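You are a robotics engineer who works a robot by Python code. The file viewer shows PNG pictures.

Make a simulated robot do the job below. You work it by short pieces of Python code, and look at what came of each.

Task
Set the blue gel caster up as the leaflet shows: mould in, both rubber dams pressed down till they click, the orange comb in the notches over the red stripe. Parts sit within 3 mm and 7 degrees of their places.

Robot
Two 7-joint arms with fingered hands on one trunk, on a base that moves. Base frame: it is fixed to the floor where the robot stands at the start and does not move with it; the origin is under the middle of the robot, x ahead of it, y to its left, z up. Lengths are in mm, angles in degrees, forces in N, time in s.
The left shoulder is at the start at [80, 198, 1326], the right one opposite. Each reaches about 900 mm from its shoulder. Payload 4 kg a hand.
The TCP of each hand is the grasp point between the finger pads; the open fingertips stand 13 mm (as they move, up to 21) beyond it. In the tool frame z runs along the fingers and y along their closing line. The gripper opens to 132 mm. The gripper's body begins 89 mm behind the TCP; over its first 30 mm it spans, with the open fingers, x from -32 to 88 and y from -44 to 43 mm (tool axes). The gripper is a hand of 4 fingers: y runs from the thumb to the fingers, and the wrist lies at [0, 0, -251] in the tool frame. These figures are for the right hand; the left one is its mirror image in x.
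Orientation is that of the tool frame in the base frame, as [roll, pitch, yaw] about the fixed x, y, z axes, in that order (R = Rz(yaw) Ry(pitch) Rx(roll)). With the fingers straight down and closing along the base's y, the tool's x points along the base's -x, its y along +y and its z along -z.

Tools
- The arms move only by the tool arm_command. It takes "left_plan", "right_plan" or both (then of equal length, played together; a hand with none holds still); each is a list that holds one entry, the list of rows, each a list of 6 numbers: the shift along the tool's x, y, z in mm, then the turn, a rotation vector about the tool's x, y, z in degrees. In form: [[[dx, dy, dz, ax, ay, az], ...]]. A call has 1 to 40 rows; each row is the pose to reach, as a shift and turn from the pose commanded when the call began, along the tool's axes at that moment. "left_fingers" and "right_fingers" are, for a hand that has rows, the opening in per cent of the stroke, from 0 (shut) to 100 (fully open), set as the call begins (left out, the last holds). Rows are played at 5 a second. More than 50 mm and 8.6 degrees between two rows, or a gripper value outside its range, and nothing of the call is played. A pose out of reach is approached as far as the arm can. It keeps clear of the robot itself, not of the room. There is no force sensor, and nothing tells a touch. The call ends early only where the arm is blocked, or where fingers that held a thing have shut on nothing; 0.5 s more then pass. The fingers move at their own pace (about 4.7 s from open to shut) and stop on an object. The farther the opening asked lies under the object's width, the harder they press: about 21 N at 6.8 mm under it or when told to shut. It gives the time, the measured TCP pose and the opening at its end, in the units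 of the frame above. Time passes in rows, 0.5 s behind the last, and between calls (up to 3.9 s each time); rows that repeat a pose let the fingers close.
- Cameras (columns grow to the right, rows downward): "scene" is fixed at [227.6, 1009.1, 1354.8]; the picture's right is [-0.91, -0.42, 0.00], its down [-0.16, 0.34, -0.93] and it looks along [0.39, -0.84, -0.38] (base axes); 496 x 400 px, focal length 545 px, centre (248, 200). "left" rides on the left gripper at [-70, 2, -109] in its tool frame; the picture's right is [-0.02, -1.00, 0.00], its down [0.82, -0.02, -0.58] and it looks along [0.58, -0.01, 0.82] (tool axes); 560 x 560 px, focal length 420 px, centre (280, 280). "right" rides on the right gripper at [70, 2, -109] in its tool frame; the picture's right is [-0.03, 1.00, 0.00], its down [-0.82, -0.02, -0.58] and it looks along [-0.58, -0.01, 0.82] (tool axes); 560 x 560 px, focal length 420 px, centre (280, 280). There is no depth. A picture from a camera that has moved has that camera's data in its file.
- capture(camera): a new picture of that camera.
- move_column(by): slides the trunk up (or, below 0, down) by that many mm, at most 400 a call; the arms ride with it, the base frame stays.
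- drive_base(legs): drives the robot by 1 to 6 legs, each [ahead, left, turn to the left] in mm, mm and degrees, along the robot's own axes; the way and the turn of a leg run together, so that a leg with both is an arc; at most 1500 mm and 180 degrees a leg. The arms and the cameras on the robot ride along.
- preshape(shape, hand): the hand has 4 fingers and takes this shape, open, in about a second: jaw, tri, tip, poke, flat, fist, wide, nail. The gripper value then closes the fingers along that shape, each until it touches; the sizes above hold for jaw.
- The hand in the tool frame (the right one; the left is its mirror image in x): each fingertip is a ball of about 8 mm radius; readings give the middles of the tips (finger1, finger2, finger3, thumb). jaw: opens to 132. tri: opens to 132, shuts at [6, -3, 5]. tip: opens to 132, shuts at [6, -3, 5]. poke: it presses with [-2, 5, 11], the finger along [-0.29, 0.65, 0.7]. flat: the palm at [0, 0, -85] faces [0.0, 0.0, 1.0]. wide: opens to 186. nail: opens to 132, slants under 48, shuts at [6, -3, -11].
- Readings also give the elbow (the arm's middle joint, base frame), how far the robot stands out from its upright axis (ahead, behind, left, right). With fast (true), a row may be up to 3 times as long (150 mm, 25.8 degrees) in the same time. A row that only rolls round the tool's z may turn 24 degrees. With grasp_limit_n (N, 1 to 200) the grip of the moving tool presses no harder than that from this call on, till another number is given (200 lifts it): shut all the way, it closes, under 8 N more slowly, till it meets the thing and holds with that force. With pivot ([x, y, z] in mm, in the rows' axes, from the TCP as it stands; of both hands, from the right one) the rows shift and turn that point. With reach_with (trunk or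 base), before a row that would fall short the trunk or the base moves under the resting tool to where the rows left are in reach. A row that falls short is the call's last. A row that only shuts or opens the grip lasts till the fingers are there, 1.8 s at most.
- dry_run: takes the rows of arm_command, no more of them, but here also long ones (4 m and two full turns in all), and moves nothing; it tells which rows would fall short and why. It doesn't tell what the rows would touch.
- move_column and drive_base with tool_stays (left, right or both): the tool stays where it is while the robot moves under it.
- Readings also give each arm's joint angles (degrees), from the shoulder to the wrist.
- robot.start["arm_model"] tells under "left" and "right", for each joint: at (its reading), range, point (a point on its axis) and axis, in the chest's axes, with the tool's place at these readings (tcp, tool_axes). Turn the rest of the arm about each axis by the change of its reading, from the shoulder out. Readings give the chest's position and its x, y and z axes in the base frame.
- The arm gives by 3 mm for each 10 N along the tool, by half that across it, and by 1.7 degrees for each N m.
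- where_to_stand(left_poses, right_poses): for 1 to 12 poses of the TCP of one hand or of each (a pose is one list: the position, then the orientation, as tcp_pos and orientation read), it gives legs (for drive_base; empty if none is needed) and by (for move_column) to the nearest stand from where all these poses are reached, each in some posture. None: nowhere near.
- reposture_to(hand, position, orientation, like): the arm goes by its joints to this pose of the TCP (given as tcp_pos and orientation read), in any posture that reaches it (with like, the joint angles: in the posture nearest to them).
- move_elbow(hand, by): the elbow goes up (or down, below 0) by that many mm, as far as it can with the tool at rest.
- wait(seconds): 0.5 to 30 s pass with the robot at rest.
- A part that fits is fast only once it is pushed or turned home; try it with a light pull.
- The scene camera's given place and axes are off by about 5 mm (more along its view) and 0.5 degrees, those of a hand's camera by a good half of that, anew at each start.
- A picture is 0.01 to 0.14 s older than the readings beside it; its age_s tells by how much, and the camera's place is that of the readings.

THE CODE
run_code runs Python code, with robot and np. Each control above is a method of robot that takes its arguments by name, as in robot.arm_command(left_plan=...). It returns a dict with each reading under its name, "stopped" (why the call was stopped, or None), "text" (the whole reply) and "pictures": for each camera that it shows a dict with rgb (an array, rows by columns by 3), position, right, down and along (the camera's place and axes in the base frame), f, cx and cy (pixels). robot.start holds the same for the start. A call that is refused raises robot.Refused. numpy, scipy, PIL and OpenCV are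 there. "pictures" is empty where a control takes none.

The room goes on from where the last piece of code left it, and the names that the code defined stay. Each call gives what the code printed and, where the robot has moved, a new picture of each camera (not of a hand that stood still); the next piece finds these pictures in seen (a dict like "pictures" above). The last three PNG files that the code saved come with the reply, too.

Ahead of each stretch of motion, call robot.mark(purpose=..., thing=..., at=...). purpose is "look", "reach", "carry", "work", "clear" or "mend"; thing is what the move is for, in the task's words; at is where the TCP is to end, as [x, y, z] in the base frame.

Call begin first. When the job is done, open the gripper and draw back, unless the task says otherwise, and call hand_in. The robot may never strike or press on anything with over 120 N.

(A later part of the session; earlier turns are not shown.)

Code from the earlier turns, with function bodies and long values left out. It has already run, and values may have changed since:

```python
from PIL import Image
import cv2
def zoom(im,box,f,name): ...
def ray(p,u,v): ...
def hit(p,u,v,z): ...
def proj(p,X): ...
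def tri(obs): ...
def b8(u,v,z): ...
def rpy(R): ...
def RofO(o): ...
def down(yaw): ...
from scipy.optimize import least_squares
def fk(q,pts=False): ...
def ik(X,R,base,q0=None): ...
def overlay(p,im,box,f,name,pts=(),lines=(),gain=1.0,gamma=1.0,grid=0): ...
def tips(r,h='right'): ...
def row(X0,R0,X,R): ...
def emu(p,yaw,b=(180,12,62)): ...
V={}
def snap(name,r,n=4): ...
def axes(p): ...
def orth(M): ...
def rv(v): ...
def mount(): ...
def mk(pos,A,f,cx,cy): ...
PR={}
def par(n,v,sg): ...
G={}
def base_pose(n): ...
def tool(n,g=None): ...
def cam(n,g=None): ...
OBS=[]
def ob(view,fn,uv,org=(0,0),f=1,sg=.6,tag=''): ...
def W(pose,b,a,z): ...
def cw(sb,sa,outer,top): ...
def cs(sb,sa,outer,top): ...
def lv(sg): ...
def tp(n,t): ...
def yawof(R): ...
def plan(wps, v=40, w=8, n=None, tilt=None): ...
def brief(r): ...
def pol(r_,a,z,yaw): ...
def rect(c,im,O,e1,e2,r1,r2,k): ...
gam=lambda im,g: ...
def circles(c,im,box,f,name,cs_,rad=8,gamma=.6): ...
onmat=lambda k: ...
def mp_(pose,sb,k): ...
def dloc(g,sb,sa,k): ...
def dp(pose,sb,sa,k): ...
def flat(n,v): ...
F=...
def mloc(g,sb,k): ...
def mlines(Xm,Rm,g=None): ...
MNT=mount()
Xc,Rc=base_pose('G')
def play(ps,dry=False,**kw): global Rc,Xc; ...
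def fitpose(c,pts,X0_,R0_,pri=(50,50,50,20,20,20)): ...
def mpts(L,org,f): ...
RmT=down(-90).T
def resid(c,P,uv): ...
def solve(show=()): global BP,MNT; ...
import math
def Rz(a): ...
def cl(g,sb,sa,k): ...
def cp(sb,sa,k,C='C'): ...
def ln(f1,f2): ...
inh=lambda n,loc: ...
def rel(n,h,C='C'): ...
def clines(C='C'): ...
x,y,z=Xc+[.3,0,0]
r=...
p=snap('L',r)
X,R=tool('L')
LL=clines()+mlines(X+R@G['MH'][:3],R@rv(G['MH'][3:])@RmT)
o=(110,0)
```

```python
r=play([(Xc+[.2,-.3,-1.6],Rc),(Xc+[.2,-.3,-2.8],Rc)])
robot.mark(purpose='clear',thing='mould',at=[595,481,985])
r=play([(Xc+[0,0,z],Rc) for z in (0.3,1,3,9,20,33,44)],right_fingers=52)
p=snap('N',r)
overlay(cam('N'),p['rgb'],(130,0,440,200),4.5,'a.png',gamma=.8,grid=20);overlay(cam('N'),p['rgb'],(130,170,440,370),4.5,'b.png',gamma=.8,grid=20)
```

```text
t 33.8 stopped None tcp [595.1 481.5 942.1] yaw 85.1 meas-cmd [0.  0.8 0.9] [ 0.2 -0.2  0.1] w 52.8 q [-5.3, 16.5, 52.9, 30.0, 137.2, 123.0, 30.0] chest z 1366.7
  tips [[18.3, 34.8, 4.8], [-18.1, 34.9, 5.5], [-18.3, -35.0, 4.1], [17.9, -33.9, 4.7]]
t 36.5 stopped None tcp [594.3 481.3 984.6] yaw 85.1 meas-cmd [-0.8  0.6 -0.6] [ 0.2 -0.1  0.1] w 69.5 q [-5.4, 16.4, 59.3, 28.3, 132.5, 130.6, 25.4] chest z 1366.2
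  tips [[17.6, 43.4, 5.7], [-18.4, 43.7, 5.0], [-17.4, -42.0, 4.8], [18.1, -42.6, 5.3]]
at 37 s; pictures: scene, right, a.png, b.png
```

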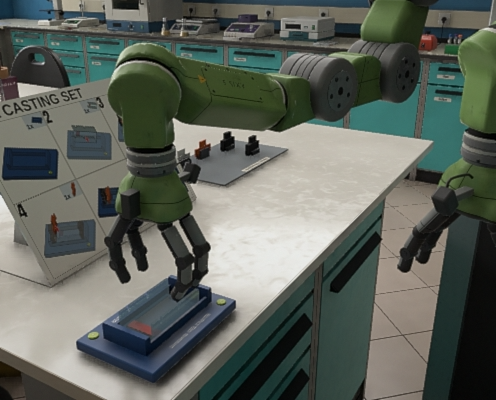

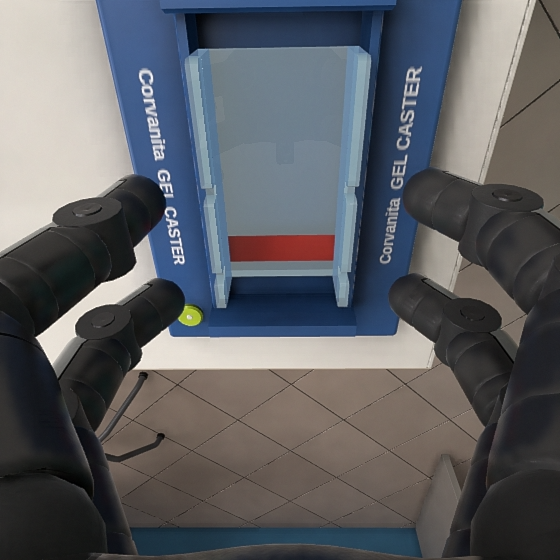

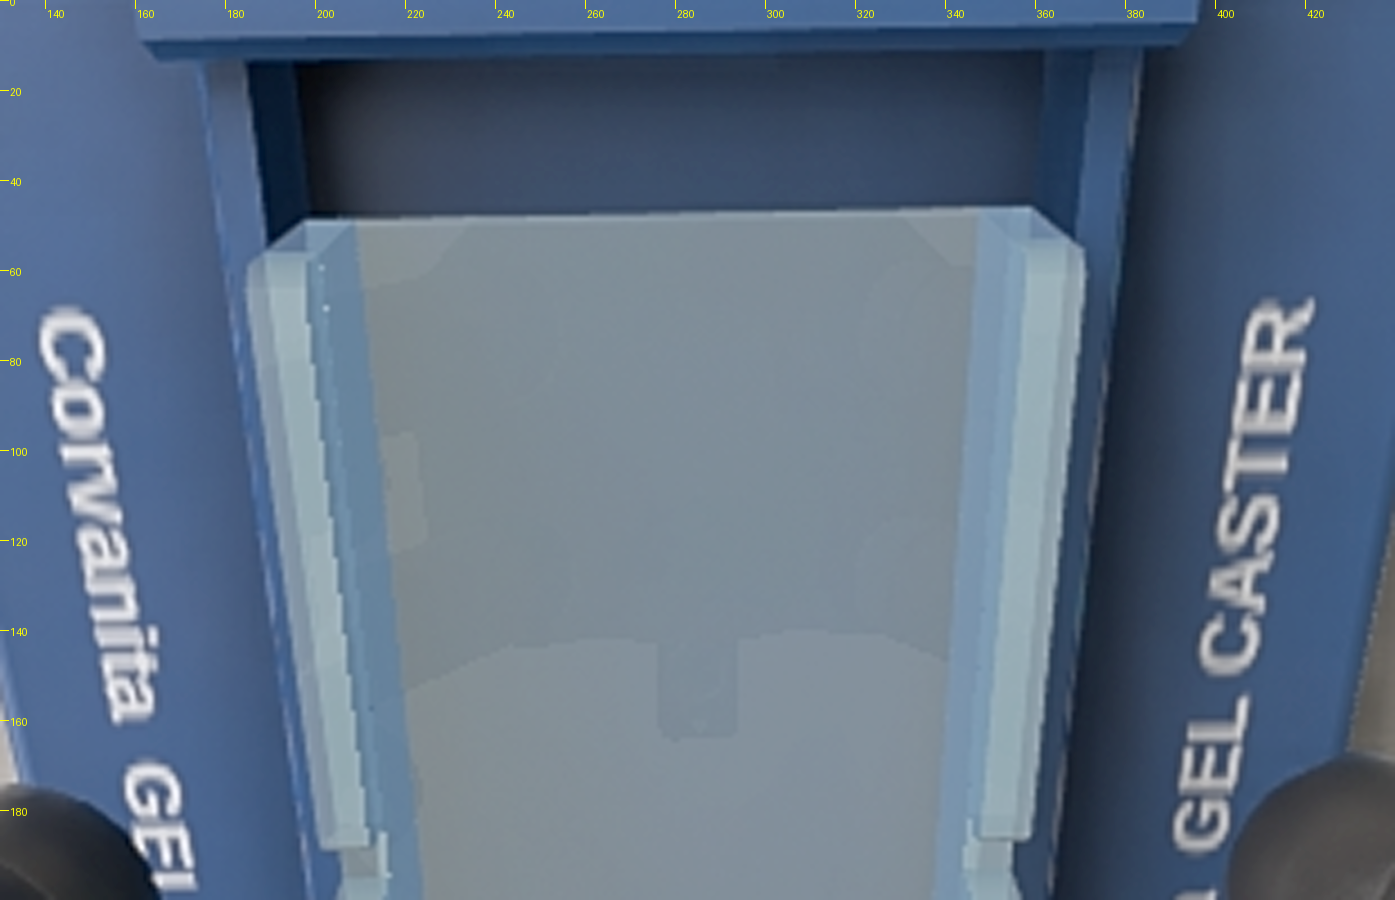

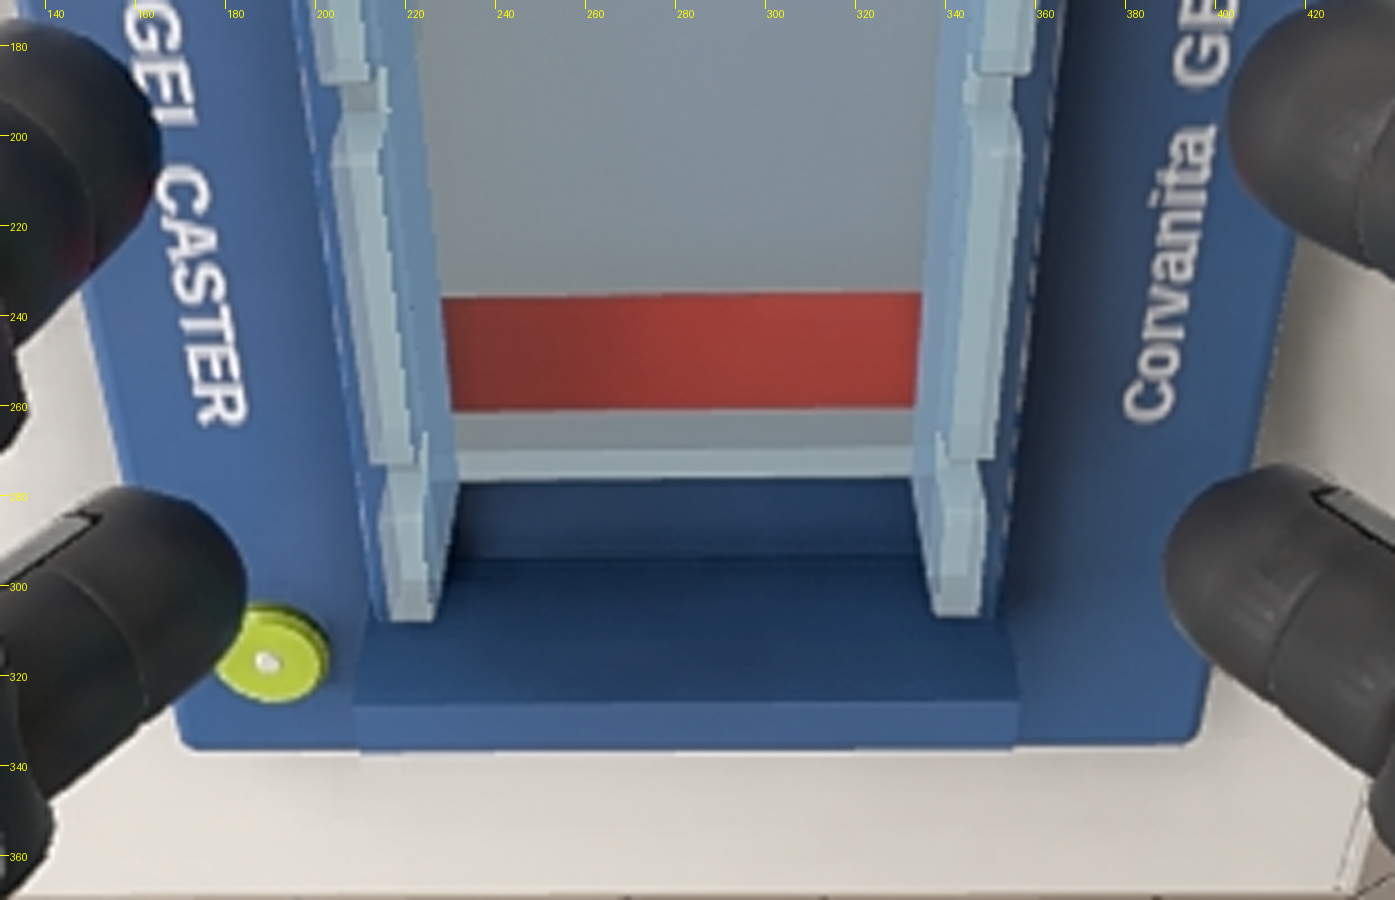

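```python
o=(130,0);dv=765
for fn,uv in [(cp(1,-1,'wi'),(139,41)),(cp(-1,-1,'wi'),(1197,22)),(cp(1,-1,'wc'),(158,61)),(cp(-1,-1,'wc'),(1178,43)),(lv(1),(268,662+dv)),(cp(1,1,'wi'),(353,705+dv)),(cp(-1,1,'wi'),(1019,700+dv)),(cp(1,1,'wo'),(360,753+dv)),(cp(-1,1,'wo'),(1014,748+dv))]: ob('N',fn,uv,o,4.5,tag='c')
for uv in [(480,561+dv),(900,556+dv)]: ob('N',ln(cp(-1,1,'rf'),cp(1,1,'rf')),uv,o,4.5,tag='floor')
par('MC',[0,0,0,180],5)
inC=lambda n:(lambda g:np.r_[W(g['C'],*g[n][:3]),g['C'][3]+g[n][3]])
for k,l_,r_ in [('nb',(305,220),(1032,206)),('ft',(384,621+dv),(980,616+dv)),('m+',(321,850),(1031,839)),('s+',(370,464+dv),(994,459+dv)),('m-',(332,160+dv),(1023,152+dv)),('s-',(380,520+dv),(987,514+dv))]:
    ob('N',mp_(inC('MC'),-1,k),l_,o,4.5,tag=k);ob('N',mp_(inC('MC'),1,k),r_,o,4.5,tag=k)
solve(['C','cd','ci','MC','md','zm','D1','D2','dd'])
```

```text
rms 0.56 [(14, 'S', '', [0.2, -2.7]), (181, 'N', 'ft', [2.6, -0.8])]
mp [ 0.25 -1.19  0.2 ] +- [0.46 0.31 0.47]
mr [ 0.01 -0.16 -0.09] +- [0.1  0.09 0.1 ]
ff [0.4  0.56] +- [1.22 1.67]
C [595.   481.7  918.44  -5.58] +- [0.34 0.45 0.67 0.11]
cd [35.57 71.21 64.22 23.72 29.   34.3  11.51] +- [ 0.12  0.24  0.21  0.24 20.    0.17  0.4 ]
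ci [62.8   4.52 31.06 29.43] +- [0.21 0.35 0.15 0.13]
MC [  0.14  -0.49   1.02 180.13] +- [0.11 0.4  0.92 0.12]
md [29.36 50.46 27.04  1.09  7.38  3.65 34.18] +- [0.13 0.25 0.34 0.13 1.05 0.06 0.18]
zm [909.45] +- [0.8]
D1 [ 809.91 -302.26   -5.23] +- [0.54 0.92 0.47]
D2 [ 889.72 -309.46   -4.4 ] +- [0.57 1.01 0.42]
dd [ 5.71 29.39 30.36 13.51 47.45  3.87] +- [0.1  0.33 0.37 0.2  0.42 0.21]
at 37 s; pictures: none, as the robot has not moved
```

```python
def tcp_for(P,yaw,h): return np.array([P[0],P[1],P[2]+h+5])-18*down(yaw)[:,0]
t=tcp_for(onmat('D1')(G),-95.3,37)
robot.mark(purpose='reach',thing='rubber dam',at=[float(a) for a in t])
t=t-[.5,.8,0]
wp=[[655,300,1003,30],pol(352,22,1005,-15),pol(352,-2,1005,-48),[785,-200,1002,-85],[t[0],t[1]+4,985,-95.3],[t[0],t[1],972,-95.3],[*t,-95.3]]
r=play(plan(wp,v=40,w=7.5),right_fingers=24)
if r:
    p=snap('O',r);print(base_pose('O')[0]);overlay(cam('O'),p['rgb'],(200,50,370,310),5.5,'a.png',gamma=.55,grid=20)
```

```text
29 right hand would fall short: row 27, 28, 29 (row 27: joint 4, 7 at its end (1 is at the shoulder); short by 9.0 mm and 77.0 degrees; another posture of the arm reaches the last pose; with reach_with the robot looks for a place from which the rows are in reach)
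at 37 s; pictures: scene
```

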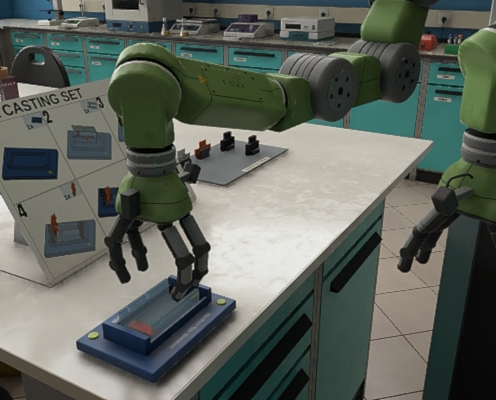

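```python
wp=[[655,300,1003,30],pol(352,22,1005,-15),pol(352,-2,1005,-48),[785,-200,1002,-85],[t[0],t[1]+4,985,-94.4],[t[0],t[1],972,-94.4],[*t,-94.4]]
r=play(plan(wp,v=40,w=7.5),right_fingers=24)
if r:
    p=snap('O',r);print(base_pose('O')[0]);overlay(cam('O'),p['rgb'],(200,50,370,310),5.5,'a.png',gamma=.55,grid=20)
```

```text
t 42.9 stopped None tcp [ 809.3 -321.9  952. ] yaw -94.4 meas-cmd [ 1.6 -0.9  0.5] [-0.1  0.1  0. ] w 30.9 q [99.8, 22.0, 31.5, 55.5, 126.3, 140.0, 93.1] chest z 1367.1
  tips [[17.9, 25.3, 4.5], [-18.1, 24.8, 5.6], [-18.0, -24.5, 5.5], [18.4, -24.3, 4.9]]
[ 809.32806794 -321.49307235  952.34407072]
at 43 s; pictures: scene, right, a.png
```

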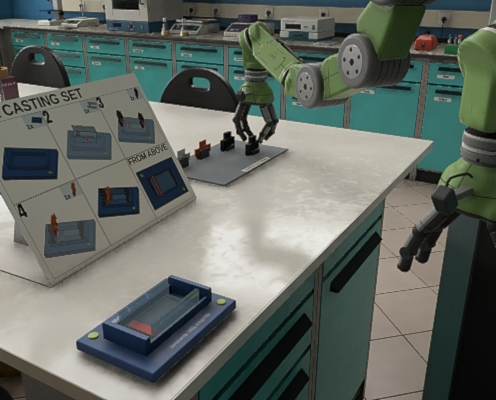

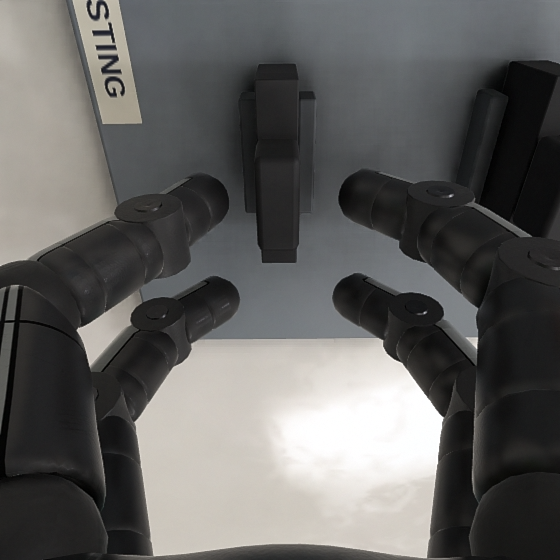

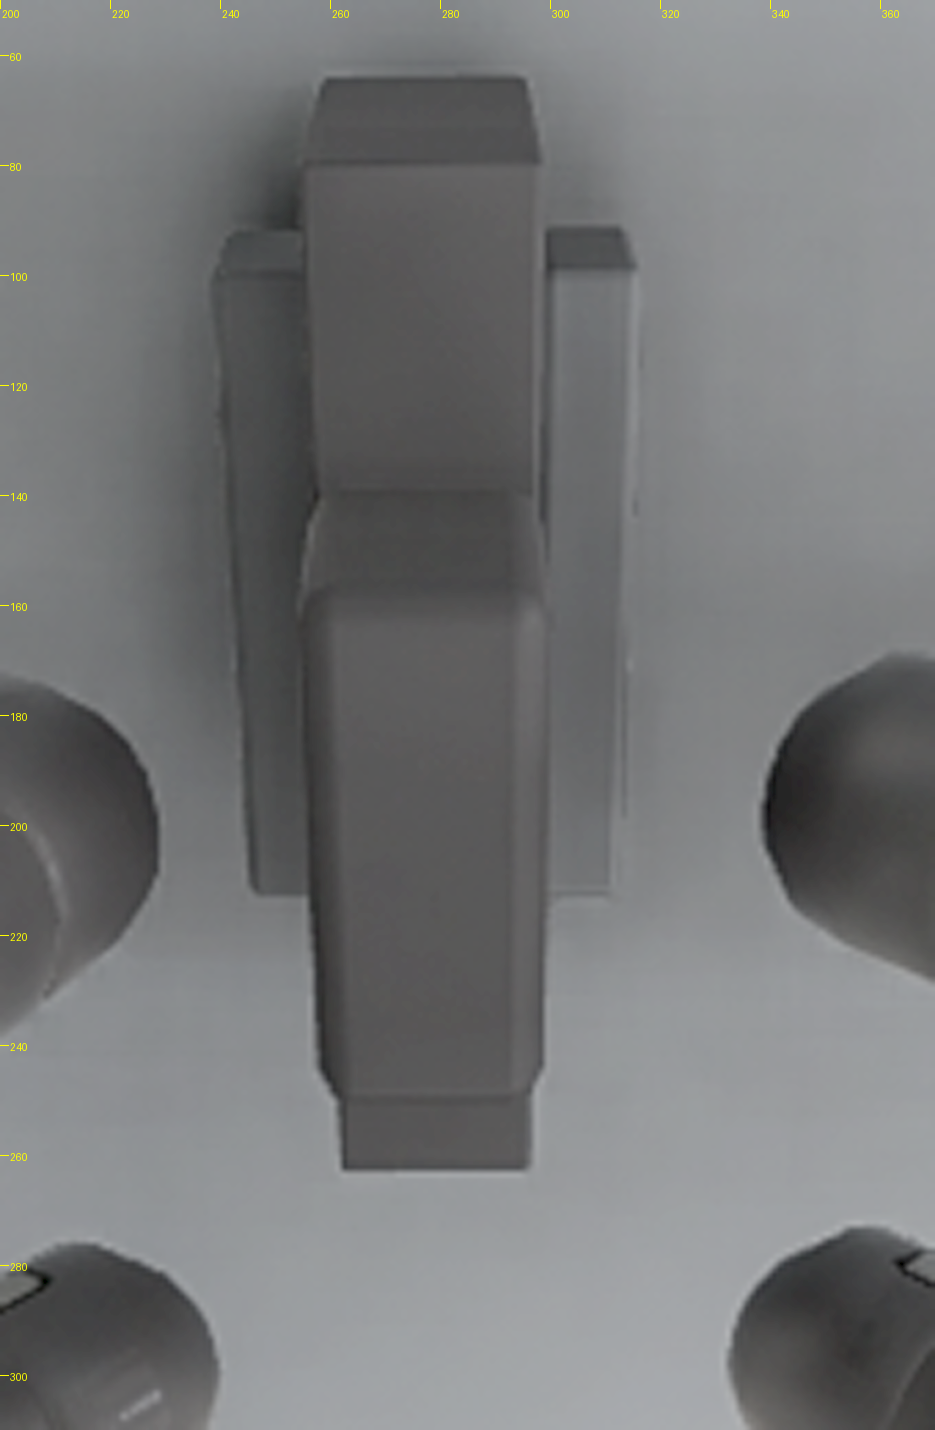

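```python
par('dk',[27,6],[1,3])
def dloc(g,sb,sa,k):
    t,w,h,tw,H,ft=g['dd'];fw,kh=g['dk']
    return np.array({'sh':(sb*t,sa*w,h),'top':(sb*t,sa*tw,H),'root':(sb*t,sa*(tw+.3),h),'foot':(sb*ft,sa*fw,0),'knee':(sb*t,sa*w,kh)}[k])
for sa,k,l_,r_,sg in [(1,'sh',(304,165),(543,163),.5),(-1,'sh',(342,1170),(531,1169),.5),(1,'root',(315,492),(539,490),1),(1,'knee',(324,78),(526,77),.5),(1,'top',(299,603),(550,601),1.2),(-1,'top',(321,1100),(544,1098),1.2)]:
    ob('O',dp(onmat('D1'),-1,sa,k),l_,(200,50),5.5,sg,tag=k);ob('O',dp(onmat('D1'),1,sa,k),r_,(200,50),5.5,sg,tag=k)
for n,L in [('D1',[('sh',(456,325),(562,323)),('foot',(478,95),(544,94))]),('D2',[('sh',(1165,316),(1269,313)),('foot',(1102,86),(1165,85))])]:
    for k,l_,r_ in L: ob('E',dp(onmat(n),-1,1,k),l_,(150,400),4,tag=k);ob('E',dp(onmat(n),1,1,k),r_,(150,400),4,tag=k)
ob('O',F['l3'],(142,123.5),sg=1);ob('O',F['l4'],(102.5,124),sg=1)
solve(['C','zm','D1','D2','dd','dk','vO'])
X,R=tool('O');print(X,yawof(R),'dam in tool',R.T@(onmat('D1')(G)[:3]-X))
```

```text
rms 0.58 [(14, 'S', '', [0.2, -2.7]), (55, 'D', 'D1root', [0.3, -2.6]), (181, 'N', 'ft', [2.5, -0.8])]
mp [ 0.31 -1.2   0.07] +- [0.45 0.29 0.47]
mr [ 0.02 -0.16 -0.03] +- [0.1  0.08 0.09]
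ff [0.84 0.6 ] +- [1.22 1.67]
C [595.   481.65 918.48  -5.62] +- [0.34 0.44 0.67 0.1 ]
zm [908.64] +- [0.69]
D1 [ 809.76 -301.54   -5.29] +- [0.39 0.57 0.17]
D2 [ 889.46 -308.99   -4.8 ] +- [0.46 0.68 0.38]
dd [ 5.8  28.89 30.94 13.2  48.33  4.04] +- [0.05 0.15 0.3  0.13 0.36 0.13]
dk [28.29  4.47] +- [0.41 1.07]
vO [ 0.16  0.14  0.43 -0.01 -0.    0.  ] +- [0.36 0.41 0.46 0.07 0.07 0.07]
[ 809.48548961 -321.3814441   952.75157717] -94.38992748288214 dam in tool [19.71944492 -1.30693653 44.15080428]
at 43 s; pictures: none, as the robot has not moved
```

```python
T_=(Xc+Rc@[1.7,-1.3,2.7],down(-95.3))
r=play([T_]*3,right_fingers=0,grasp_limit_n=7)
p=snap('P',r)
overlay(cam('P'),p['rgb'],(200,50,370,330),5,'a.png',gamma=.55,grid=20)
```

```text
t 44.7 stopped None tcp [ 806.5 -318.4  950. ] yaw -95.4 meas-cmd [-0.1  0.8  1.2] [-0.1  0.2  0.1] w 3.8 q [99.7, 21.0, 31.5, 56.5, 126.2, 140.0, 94.2] chest z 1367.1
  tips [[17.7, 12.2, 6.8], [-18.5, 6.1, 4.0], [-17.9, -7.2, 4.1], [17.8, -11.1, 5.3]]
at 45 s; pictures: scene, right, a.png
```

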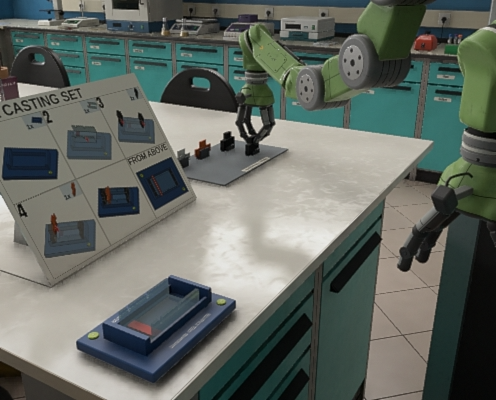

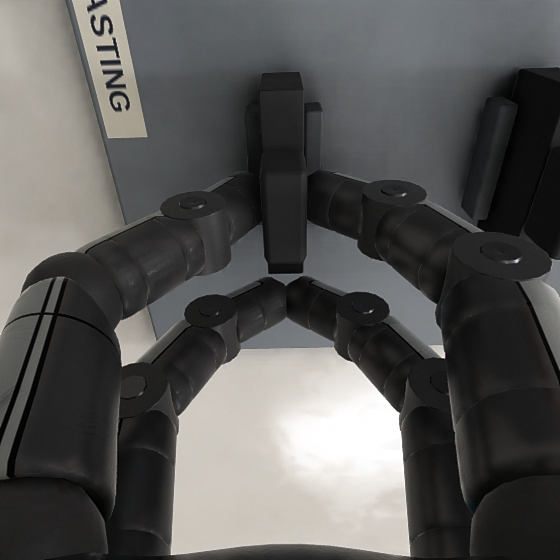

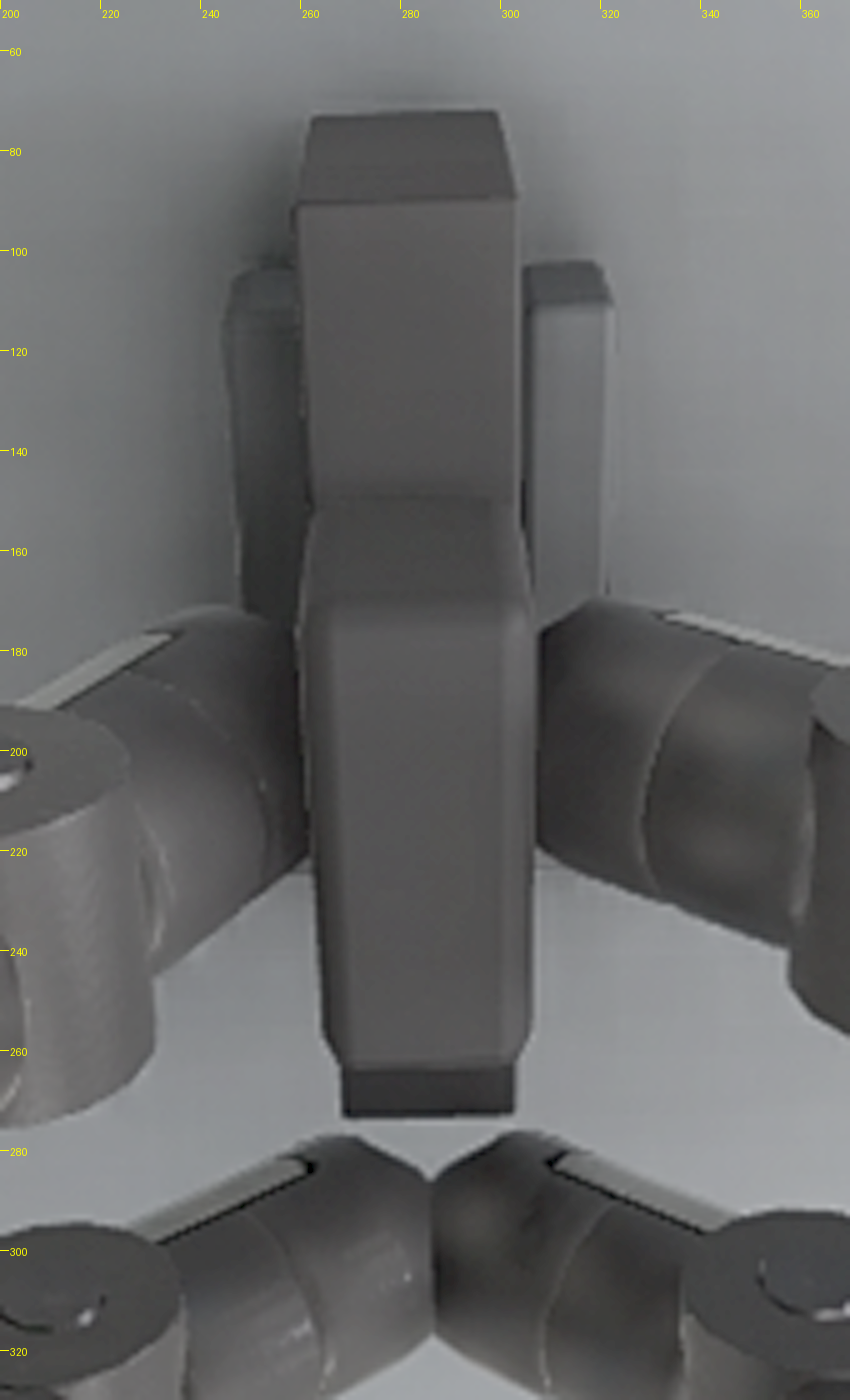

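```python
gap=lambda sa:W(G['C'],0,sa*56.5,0)
tg=tcp_for(gap(1),-5.6,36.5)
robot.mark(purpose='carry',thing='rubber dam',at=[float(a) for a in tg])
r=play([(Xc+[0,0,z],Rc) for z in (3,8,15,23)])
p=snap('Q',r)
def cmp(n1,n2,box,f,name,g=.55):
    x0,y0,x1,y1=box;a=gam(V[n1]['rgb'],g)[y0:y1,x0:x1].mean(2);b=gam(V[n2]['rgb'],g)[y0:y1,x0:x1].mean(2)
    Image.fromarray(cv2.resize(np.dstack([a,b,b]).astype(np.uint8),None,fx=f,fy=f,interpolation=cv2.INTER_CUBIC)).save(name)
cmp('P','Q',(200,50,370,330),4,'a.png')
```

```text
t 46.0 stopped None tcp [ 807.2 -318.7  971.3] yaw -95.4 meas-cmd [ 0.6  0.5 -0.5] [-0.1  0.2  0.1] w 3.8 q [99.8, 20.3, 35.9, 55.5, 122.2, 145.3, 90.2] chest z 1367.1
  tips [[17.7, 12.2, 6.8], [-18.5, 6.1, 4.0], [-17.9, -7.2, 4.1], [17.8, -11.1, 5.3]]
at 46 s; pictures: scene, right, a.png
```

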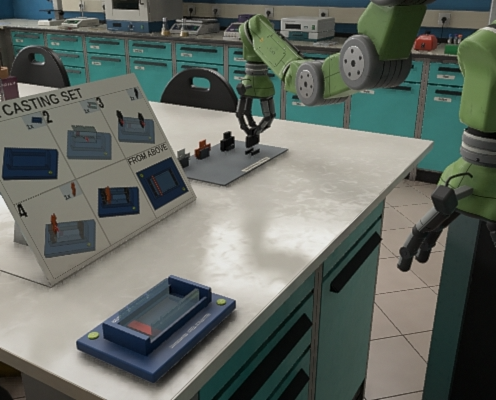

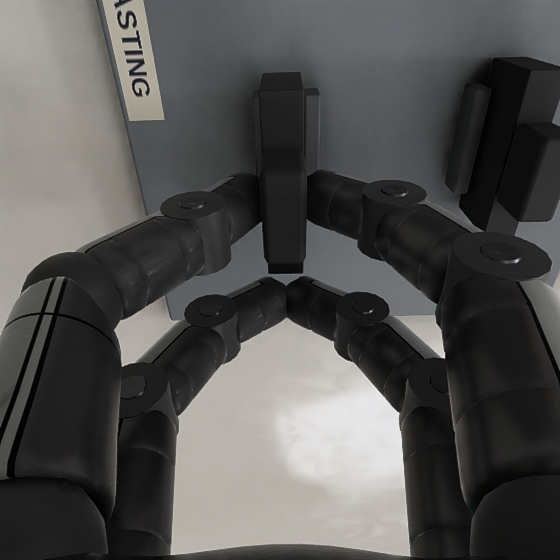

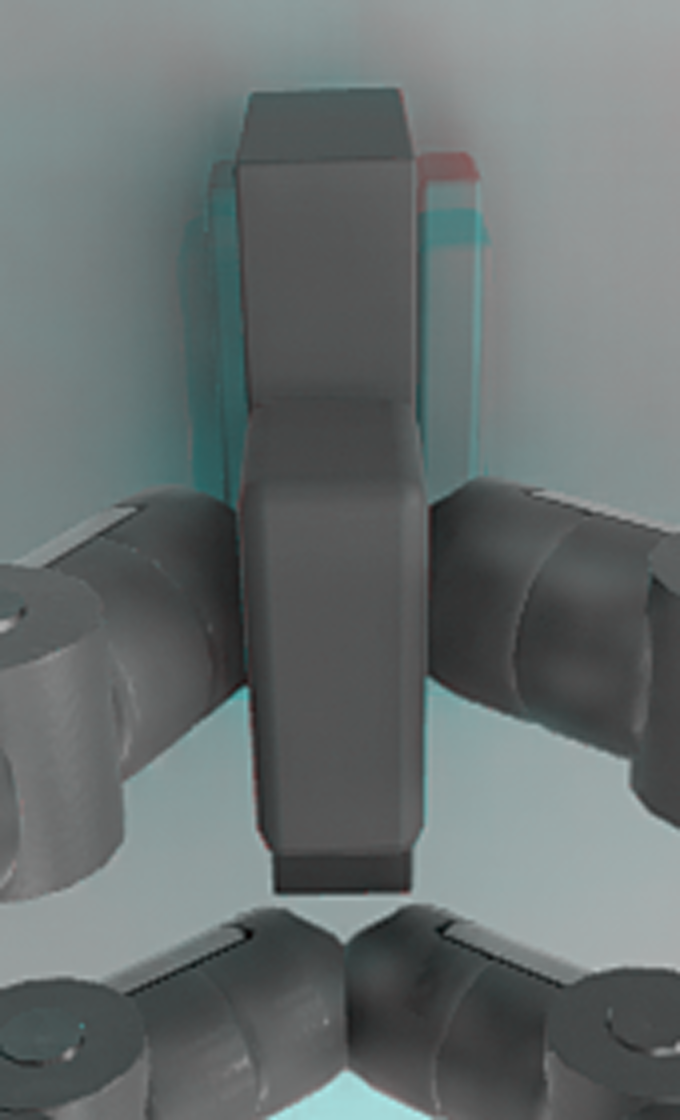

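```python
wp=[[790,-220,1000,-85],pol(352,-2,1015,-58),pol(354,22,1015,-42),[665,320,1013,-20],[tg[0]+2,tg[1]-25,1006,-6],[tg[0],tg[1],993,-5.6]]
r=play(plan(wp,v=30,w=5.5))
if r:
    p=snap('R',r);overlay(cam('R'),p['rgb'],(200,40,460,300),5,'a.png',gamma=.55,grid=20);overlay(cam('S'),p['scene'],(65,245,250,390),6,'c.png',gamma=.6)
```

```text
t 53.5 stopped None tcp [620.3 537.2 991.6] yaw -5.6 meas-cmd [ 1.8  1.1 -1.4] [-0.1 -0.2 -0. ] w 4.0 q [-5.1, 43.4, 18.4, 42.9, 131.7, 131.8, 115.2] chest z 1370.2
  tips [[17.7, 12.2, 6.8], [-18.5, 6.1, 4.0], [-17.9, -7.2, 4.1], [17.8, -11.1, 5.3]]
at 53 s; pictures: scene, right, a.png, c.png
```

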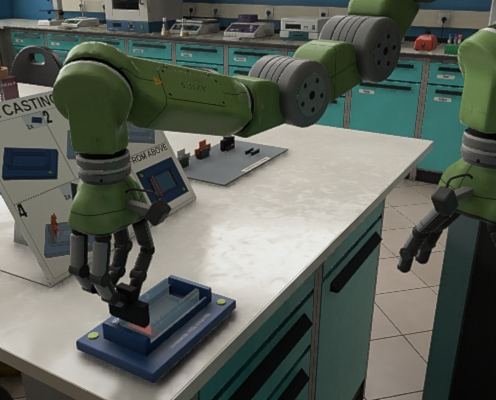

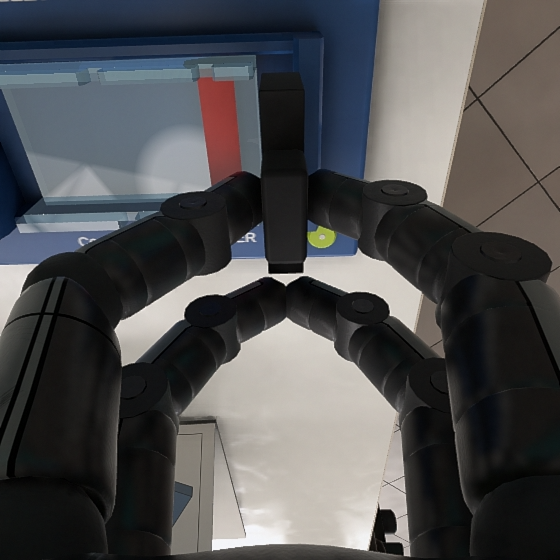

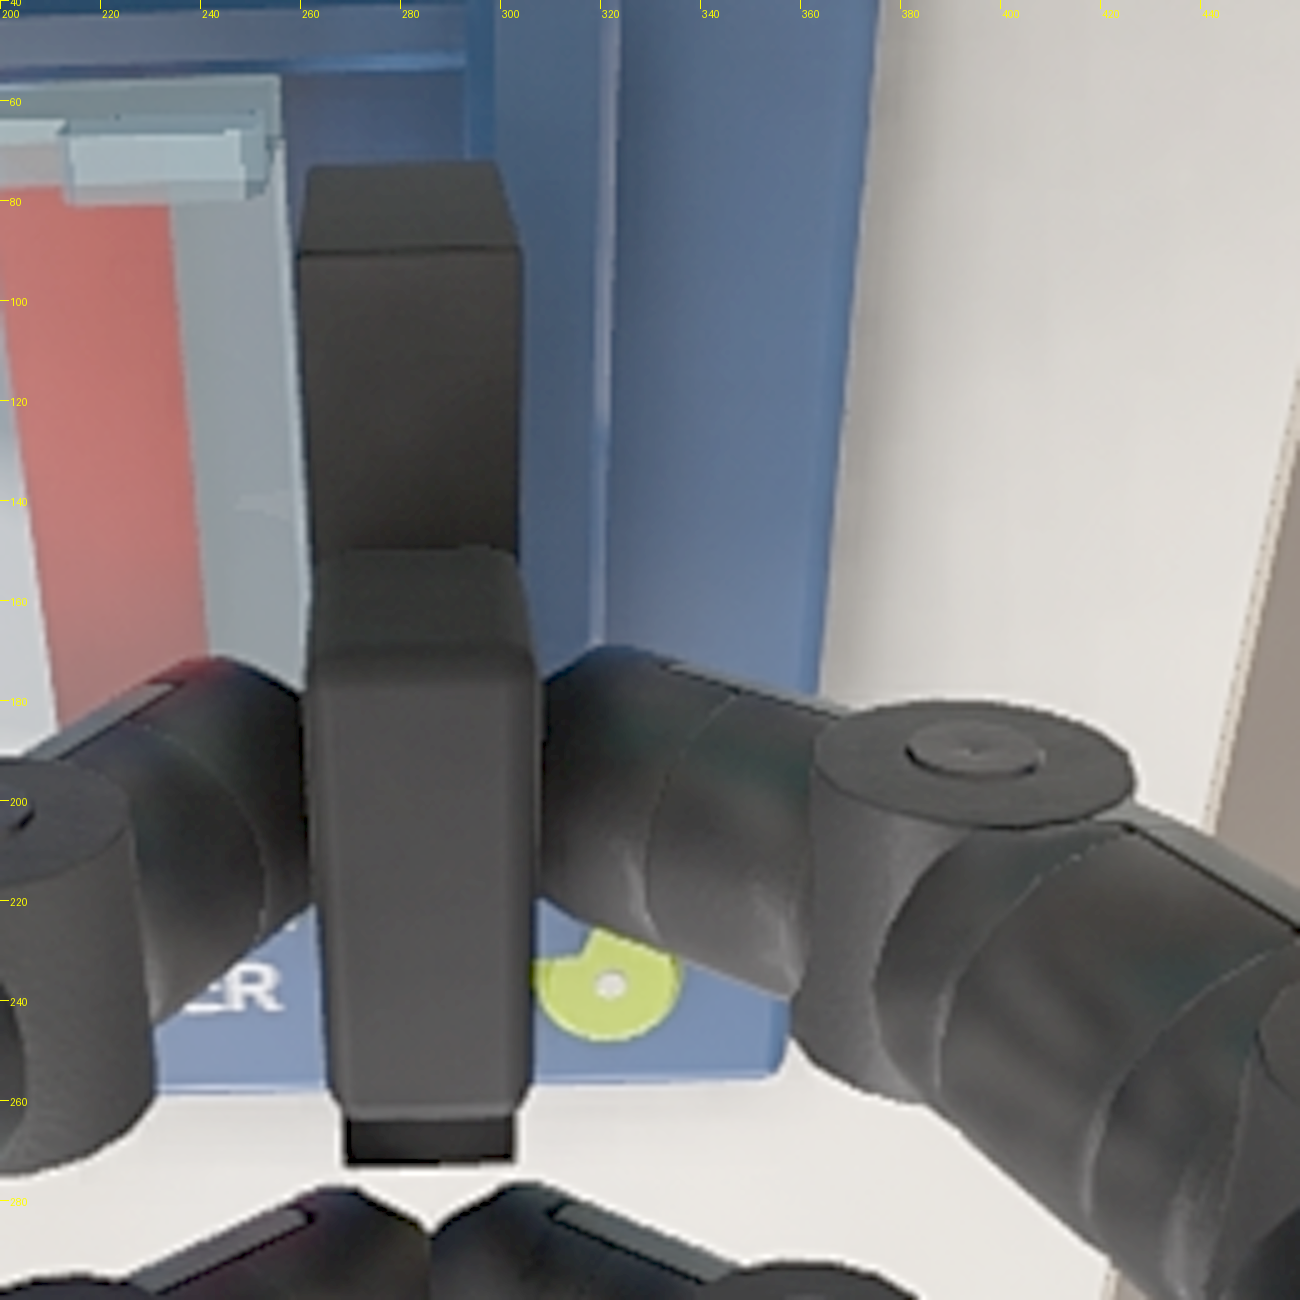

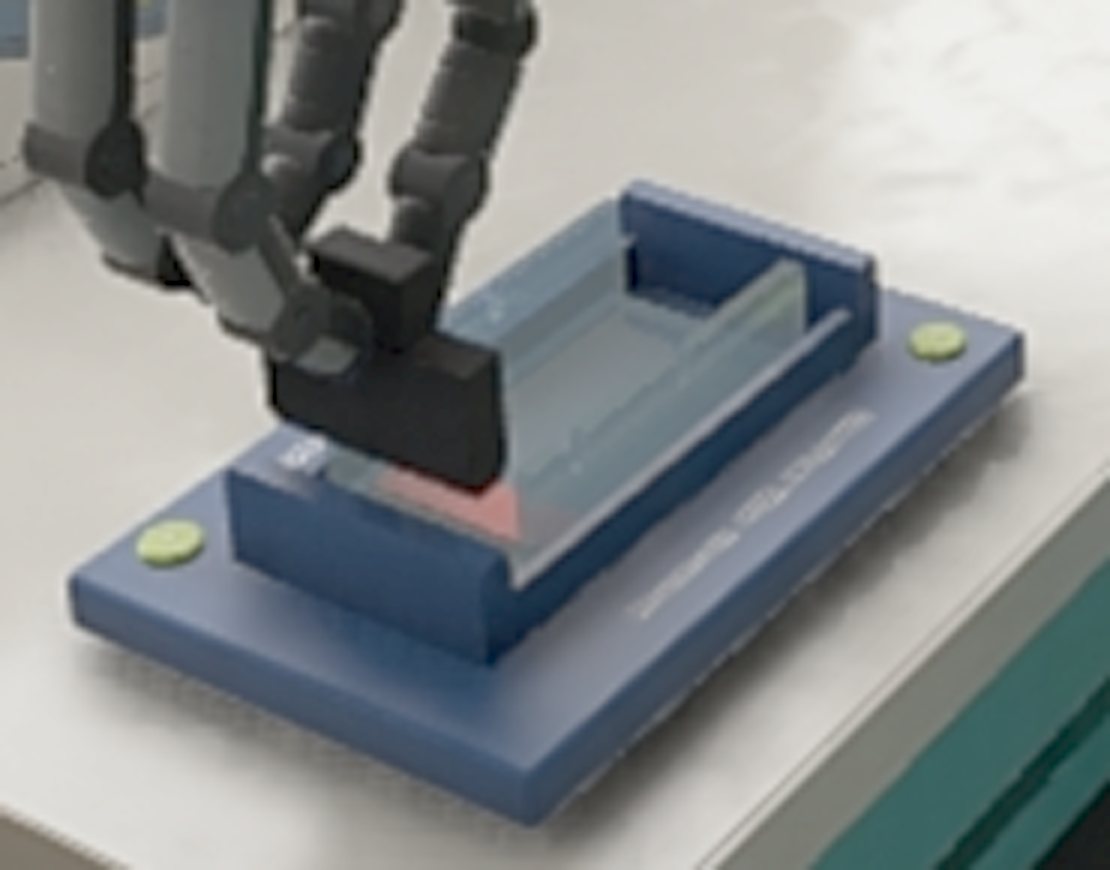

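```python
o=(200,40)
par('DH',[18,0,41.5,0,0,0],[2,2,2,2,2,2])
def dam_in_hand(n,L,o,f):
    for sa,k,l_,r_,sg in L:
        for sb,uv in((-1,l_),(1,r_)): ob('T',inh(n,(lambda sb,sa,k:lambda g:dloc(g,sb,sa,k))(sb,sa,k)),uv,o,f,sg,tag=k)
dam_in_hand('DH',[(1,'sh',(299,254),(522,247),.5),(-1,'sh',(344,1167),(517,1163),.5),(1,'knee',(309,166),(497,161),.5),(1,'top',(303,662),(539,656),1.5),(-1,'top',(327,1120),(534,1115),1.2)],o,5)
ob('R',lv(1),(610,986),o,5)
ob('R',mp_(inC('MC'),1,'fb'),(279,74),o,5)
for uv in [(284,200),(307,600)]: ob('R',ln(mp_(inC('MC'),1,'fb'),mp_(inC('MC'),-1,'fb')),uv,o,5)
for uv in [(466,20),(467,150)]: ob('R',ln(cp(-1,1,'wc'),cp(1,1,'wc')),uv,o,5)
for uv in [(495,20),(496,150)]: ob('R',ln(cp(-1,1,'wi'),cp(1,1,'wi')),uv,o,5)
solve(['C','MC','DH','vR','ci','md'])
rel('R','DH')
def dlines(Xd,Rd):
    P=lambda *a:Xd+Rd@dloc(G,*a);L=[]
    for sb in(-1,1):
        for sa in(-1,1):
            for a,b in [('foot','knee'),('knee','sh'),('sh','root'),('root','top')]:L.append((P(sb,sa,a),P(sb,sa,b),(255,0,0)))
        for k in('foot','top'):L.append((P(sb,-1,k),P(sb,1,k),(255,0,0)))
        for k in('sh','top','knee'):L.append((P(-1,sb,k),P(1,sb,k),(255,0,0)))
    return L
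def held(n,h): X,R=tool(n);return X+R@G[h][:3],R@rv(G[h][3:])@RmT
def fixed(): M=inC('MC')(G);return clines()+mlines(M[:3],Rz(M[3]))
overlay(cam('R'),p['rgb'],(0,10,380,290),3.8,'a.png',gamma=.55,grid=20,lines=fixed()+dlines(*held('R','DH')))
overlay(cam('S'),p['scene'],(90,265,190,365),10,'c.png',gamma=.6,lines=dlines(*held('R','DH')))
```

```text
rms 0.59 [(14, 'S', '', [0.1, -2.7]), (55, 'D', 'D1root', [0.3, -2.8]), (56, 'D', 'D1root', [0.7, -2.5])]
mp [ 0.54 -1.23 -0.11] +- [0.44 0.28 0.46]
mr [-0.05 -0.15 -0.03] +- [0.09 0.08 0.08]
ff [1.15 0.69] +- [1.23 1.67]
C [595.18 481.72 918.38  -5.63] +- [0.3  0.32 0.59 0.09]
MC [  0.15  -1.08   1.57 180.1 ] +- [0.11 0.13 0.51 0.11]
DH [18.2   0.06 39.83  0.79 -0.05  0.01] +- [0.37 0.24 0.71 0.28 0.31 0.17]
vR [-0.34  0.4  -0.05 -0.01  0.01  0.01] +- [0.37 0.39 0.45 0.07 0.07 0.07]
ci [62.93  4.59 31.1  29.46] +- [0.16 0.35 0.14 0.12]
md [29.25 50.1  27.57  0.91  7.13  3.64 34.1 ] +- [0.08 0.15 0.32 0.12 1.03 0.06 0.15]
in caster frame [ 0.31 58.27 32.58] yaw 89.89 up axis (deg) [-0.2   0.68]
at 53 s; pictures: a.png, c.png
```

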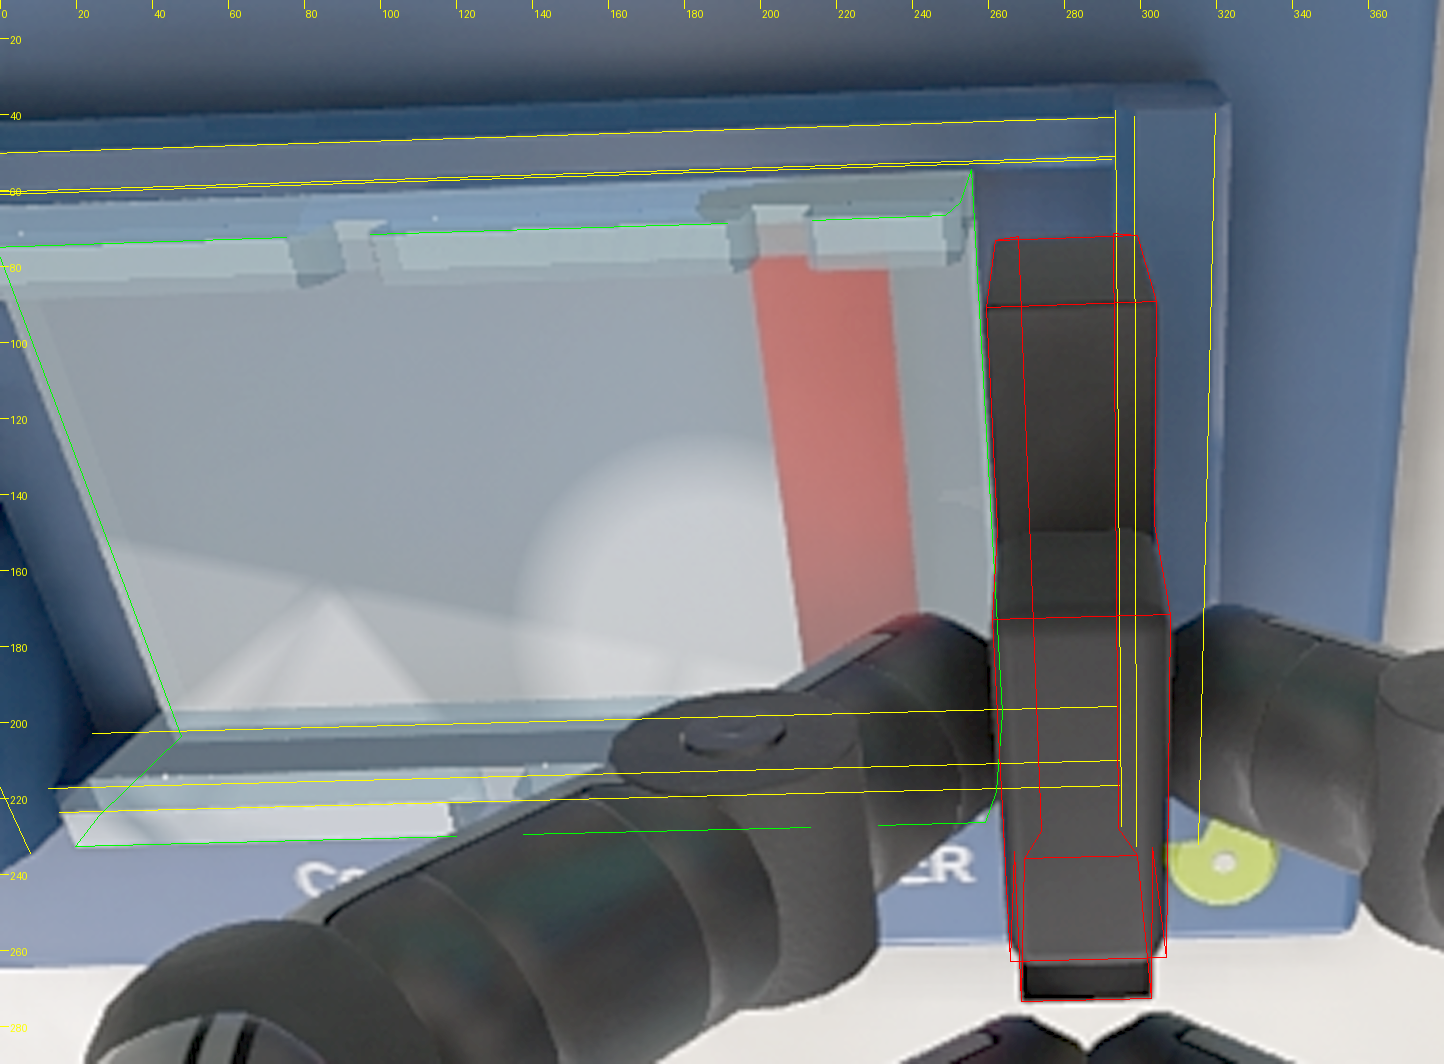

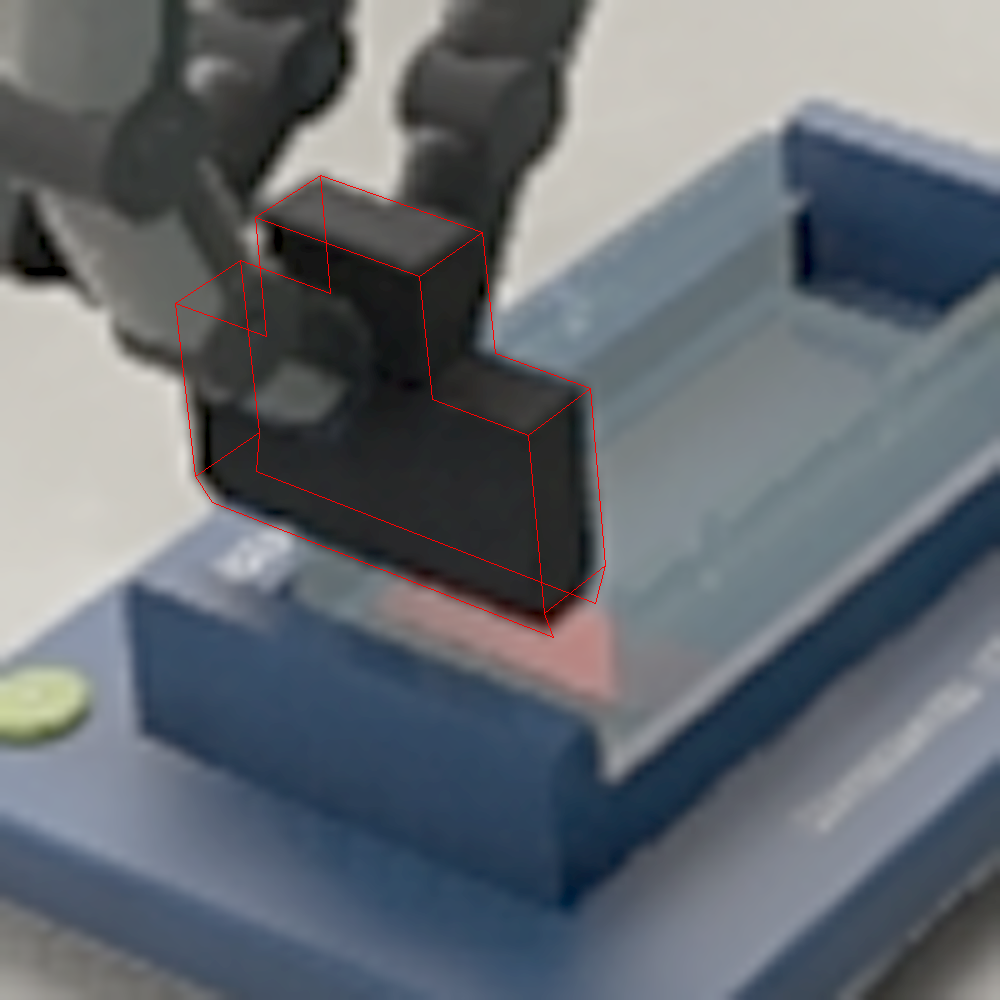

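```python
d=np.array([-.4,-1.9,0])
r=play([(Xc+d*k-[0,0,z],Rc) for k,z in ((.8,1.5),(1,5),(1,10),(1,15),(1,20),(1,24),(1,27))])
p=snap('U',r)
cmp('R','U',(200,40,370,300),4,'b.png')
overlay(cam('U'),p['rgb'],(60,20,400,300),4,'a.png',gamma=.55,grid=20,lines=fixed(),pts=[lv(1)(G)]);overlay(cam('S'),p['scene'],(90,265,190,365),10,'c.png',gamma=.6,lines=dlines(*held('U','DH')))
rel('U','DH')
```

```text
t 55.3 stopped None tcp [620.3 534.6 966.1] yaw -5.6 meas-cmd [2.2 0.4 0.1] [-0.1 -0.2 -0. ] w 4.0 q [-5.0, 43.0, 15.3, 43.6, 134.7, 127.0, 118.2] chest z 1370.2
  tips [[17.7, 12.2, 6.8], [-18.5, 6.1, 4.0], [-17.9, -7.2, 4.1], [17.8, -11.1, 5.3]]
in caster frame [ 0.94 54.88  7.19] yaw 89.90 up axis (deg) [-0.23  0.7 ]
at 55 s; pictures: scene, right, b.png, a.png, c.png
```

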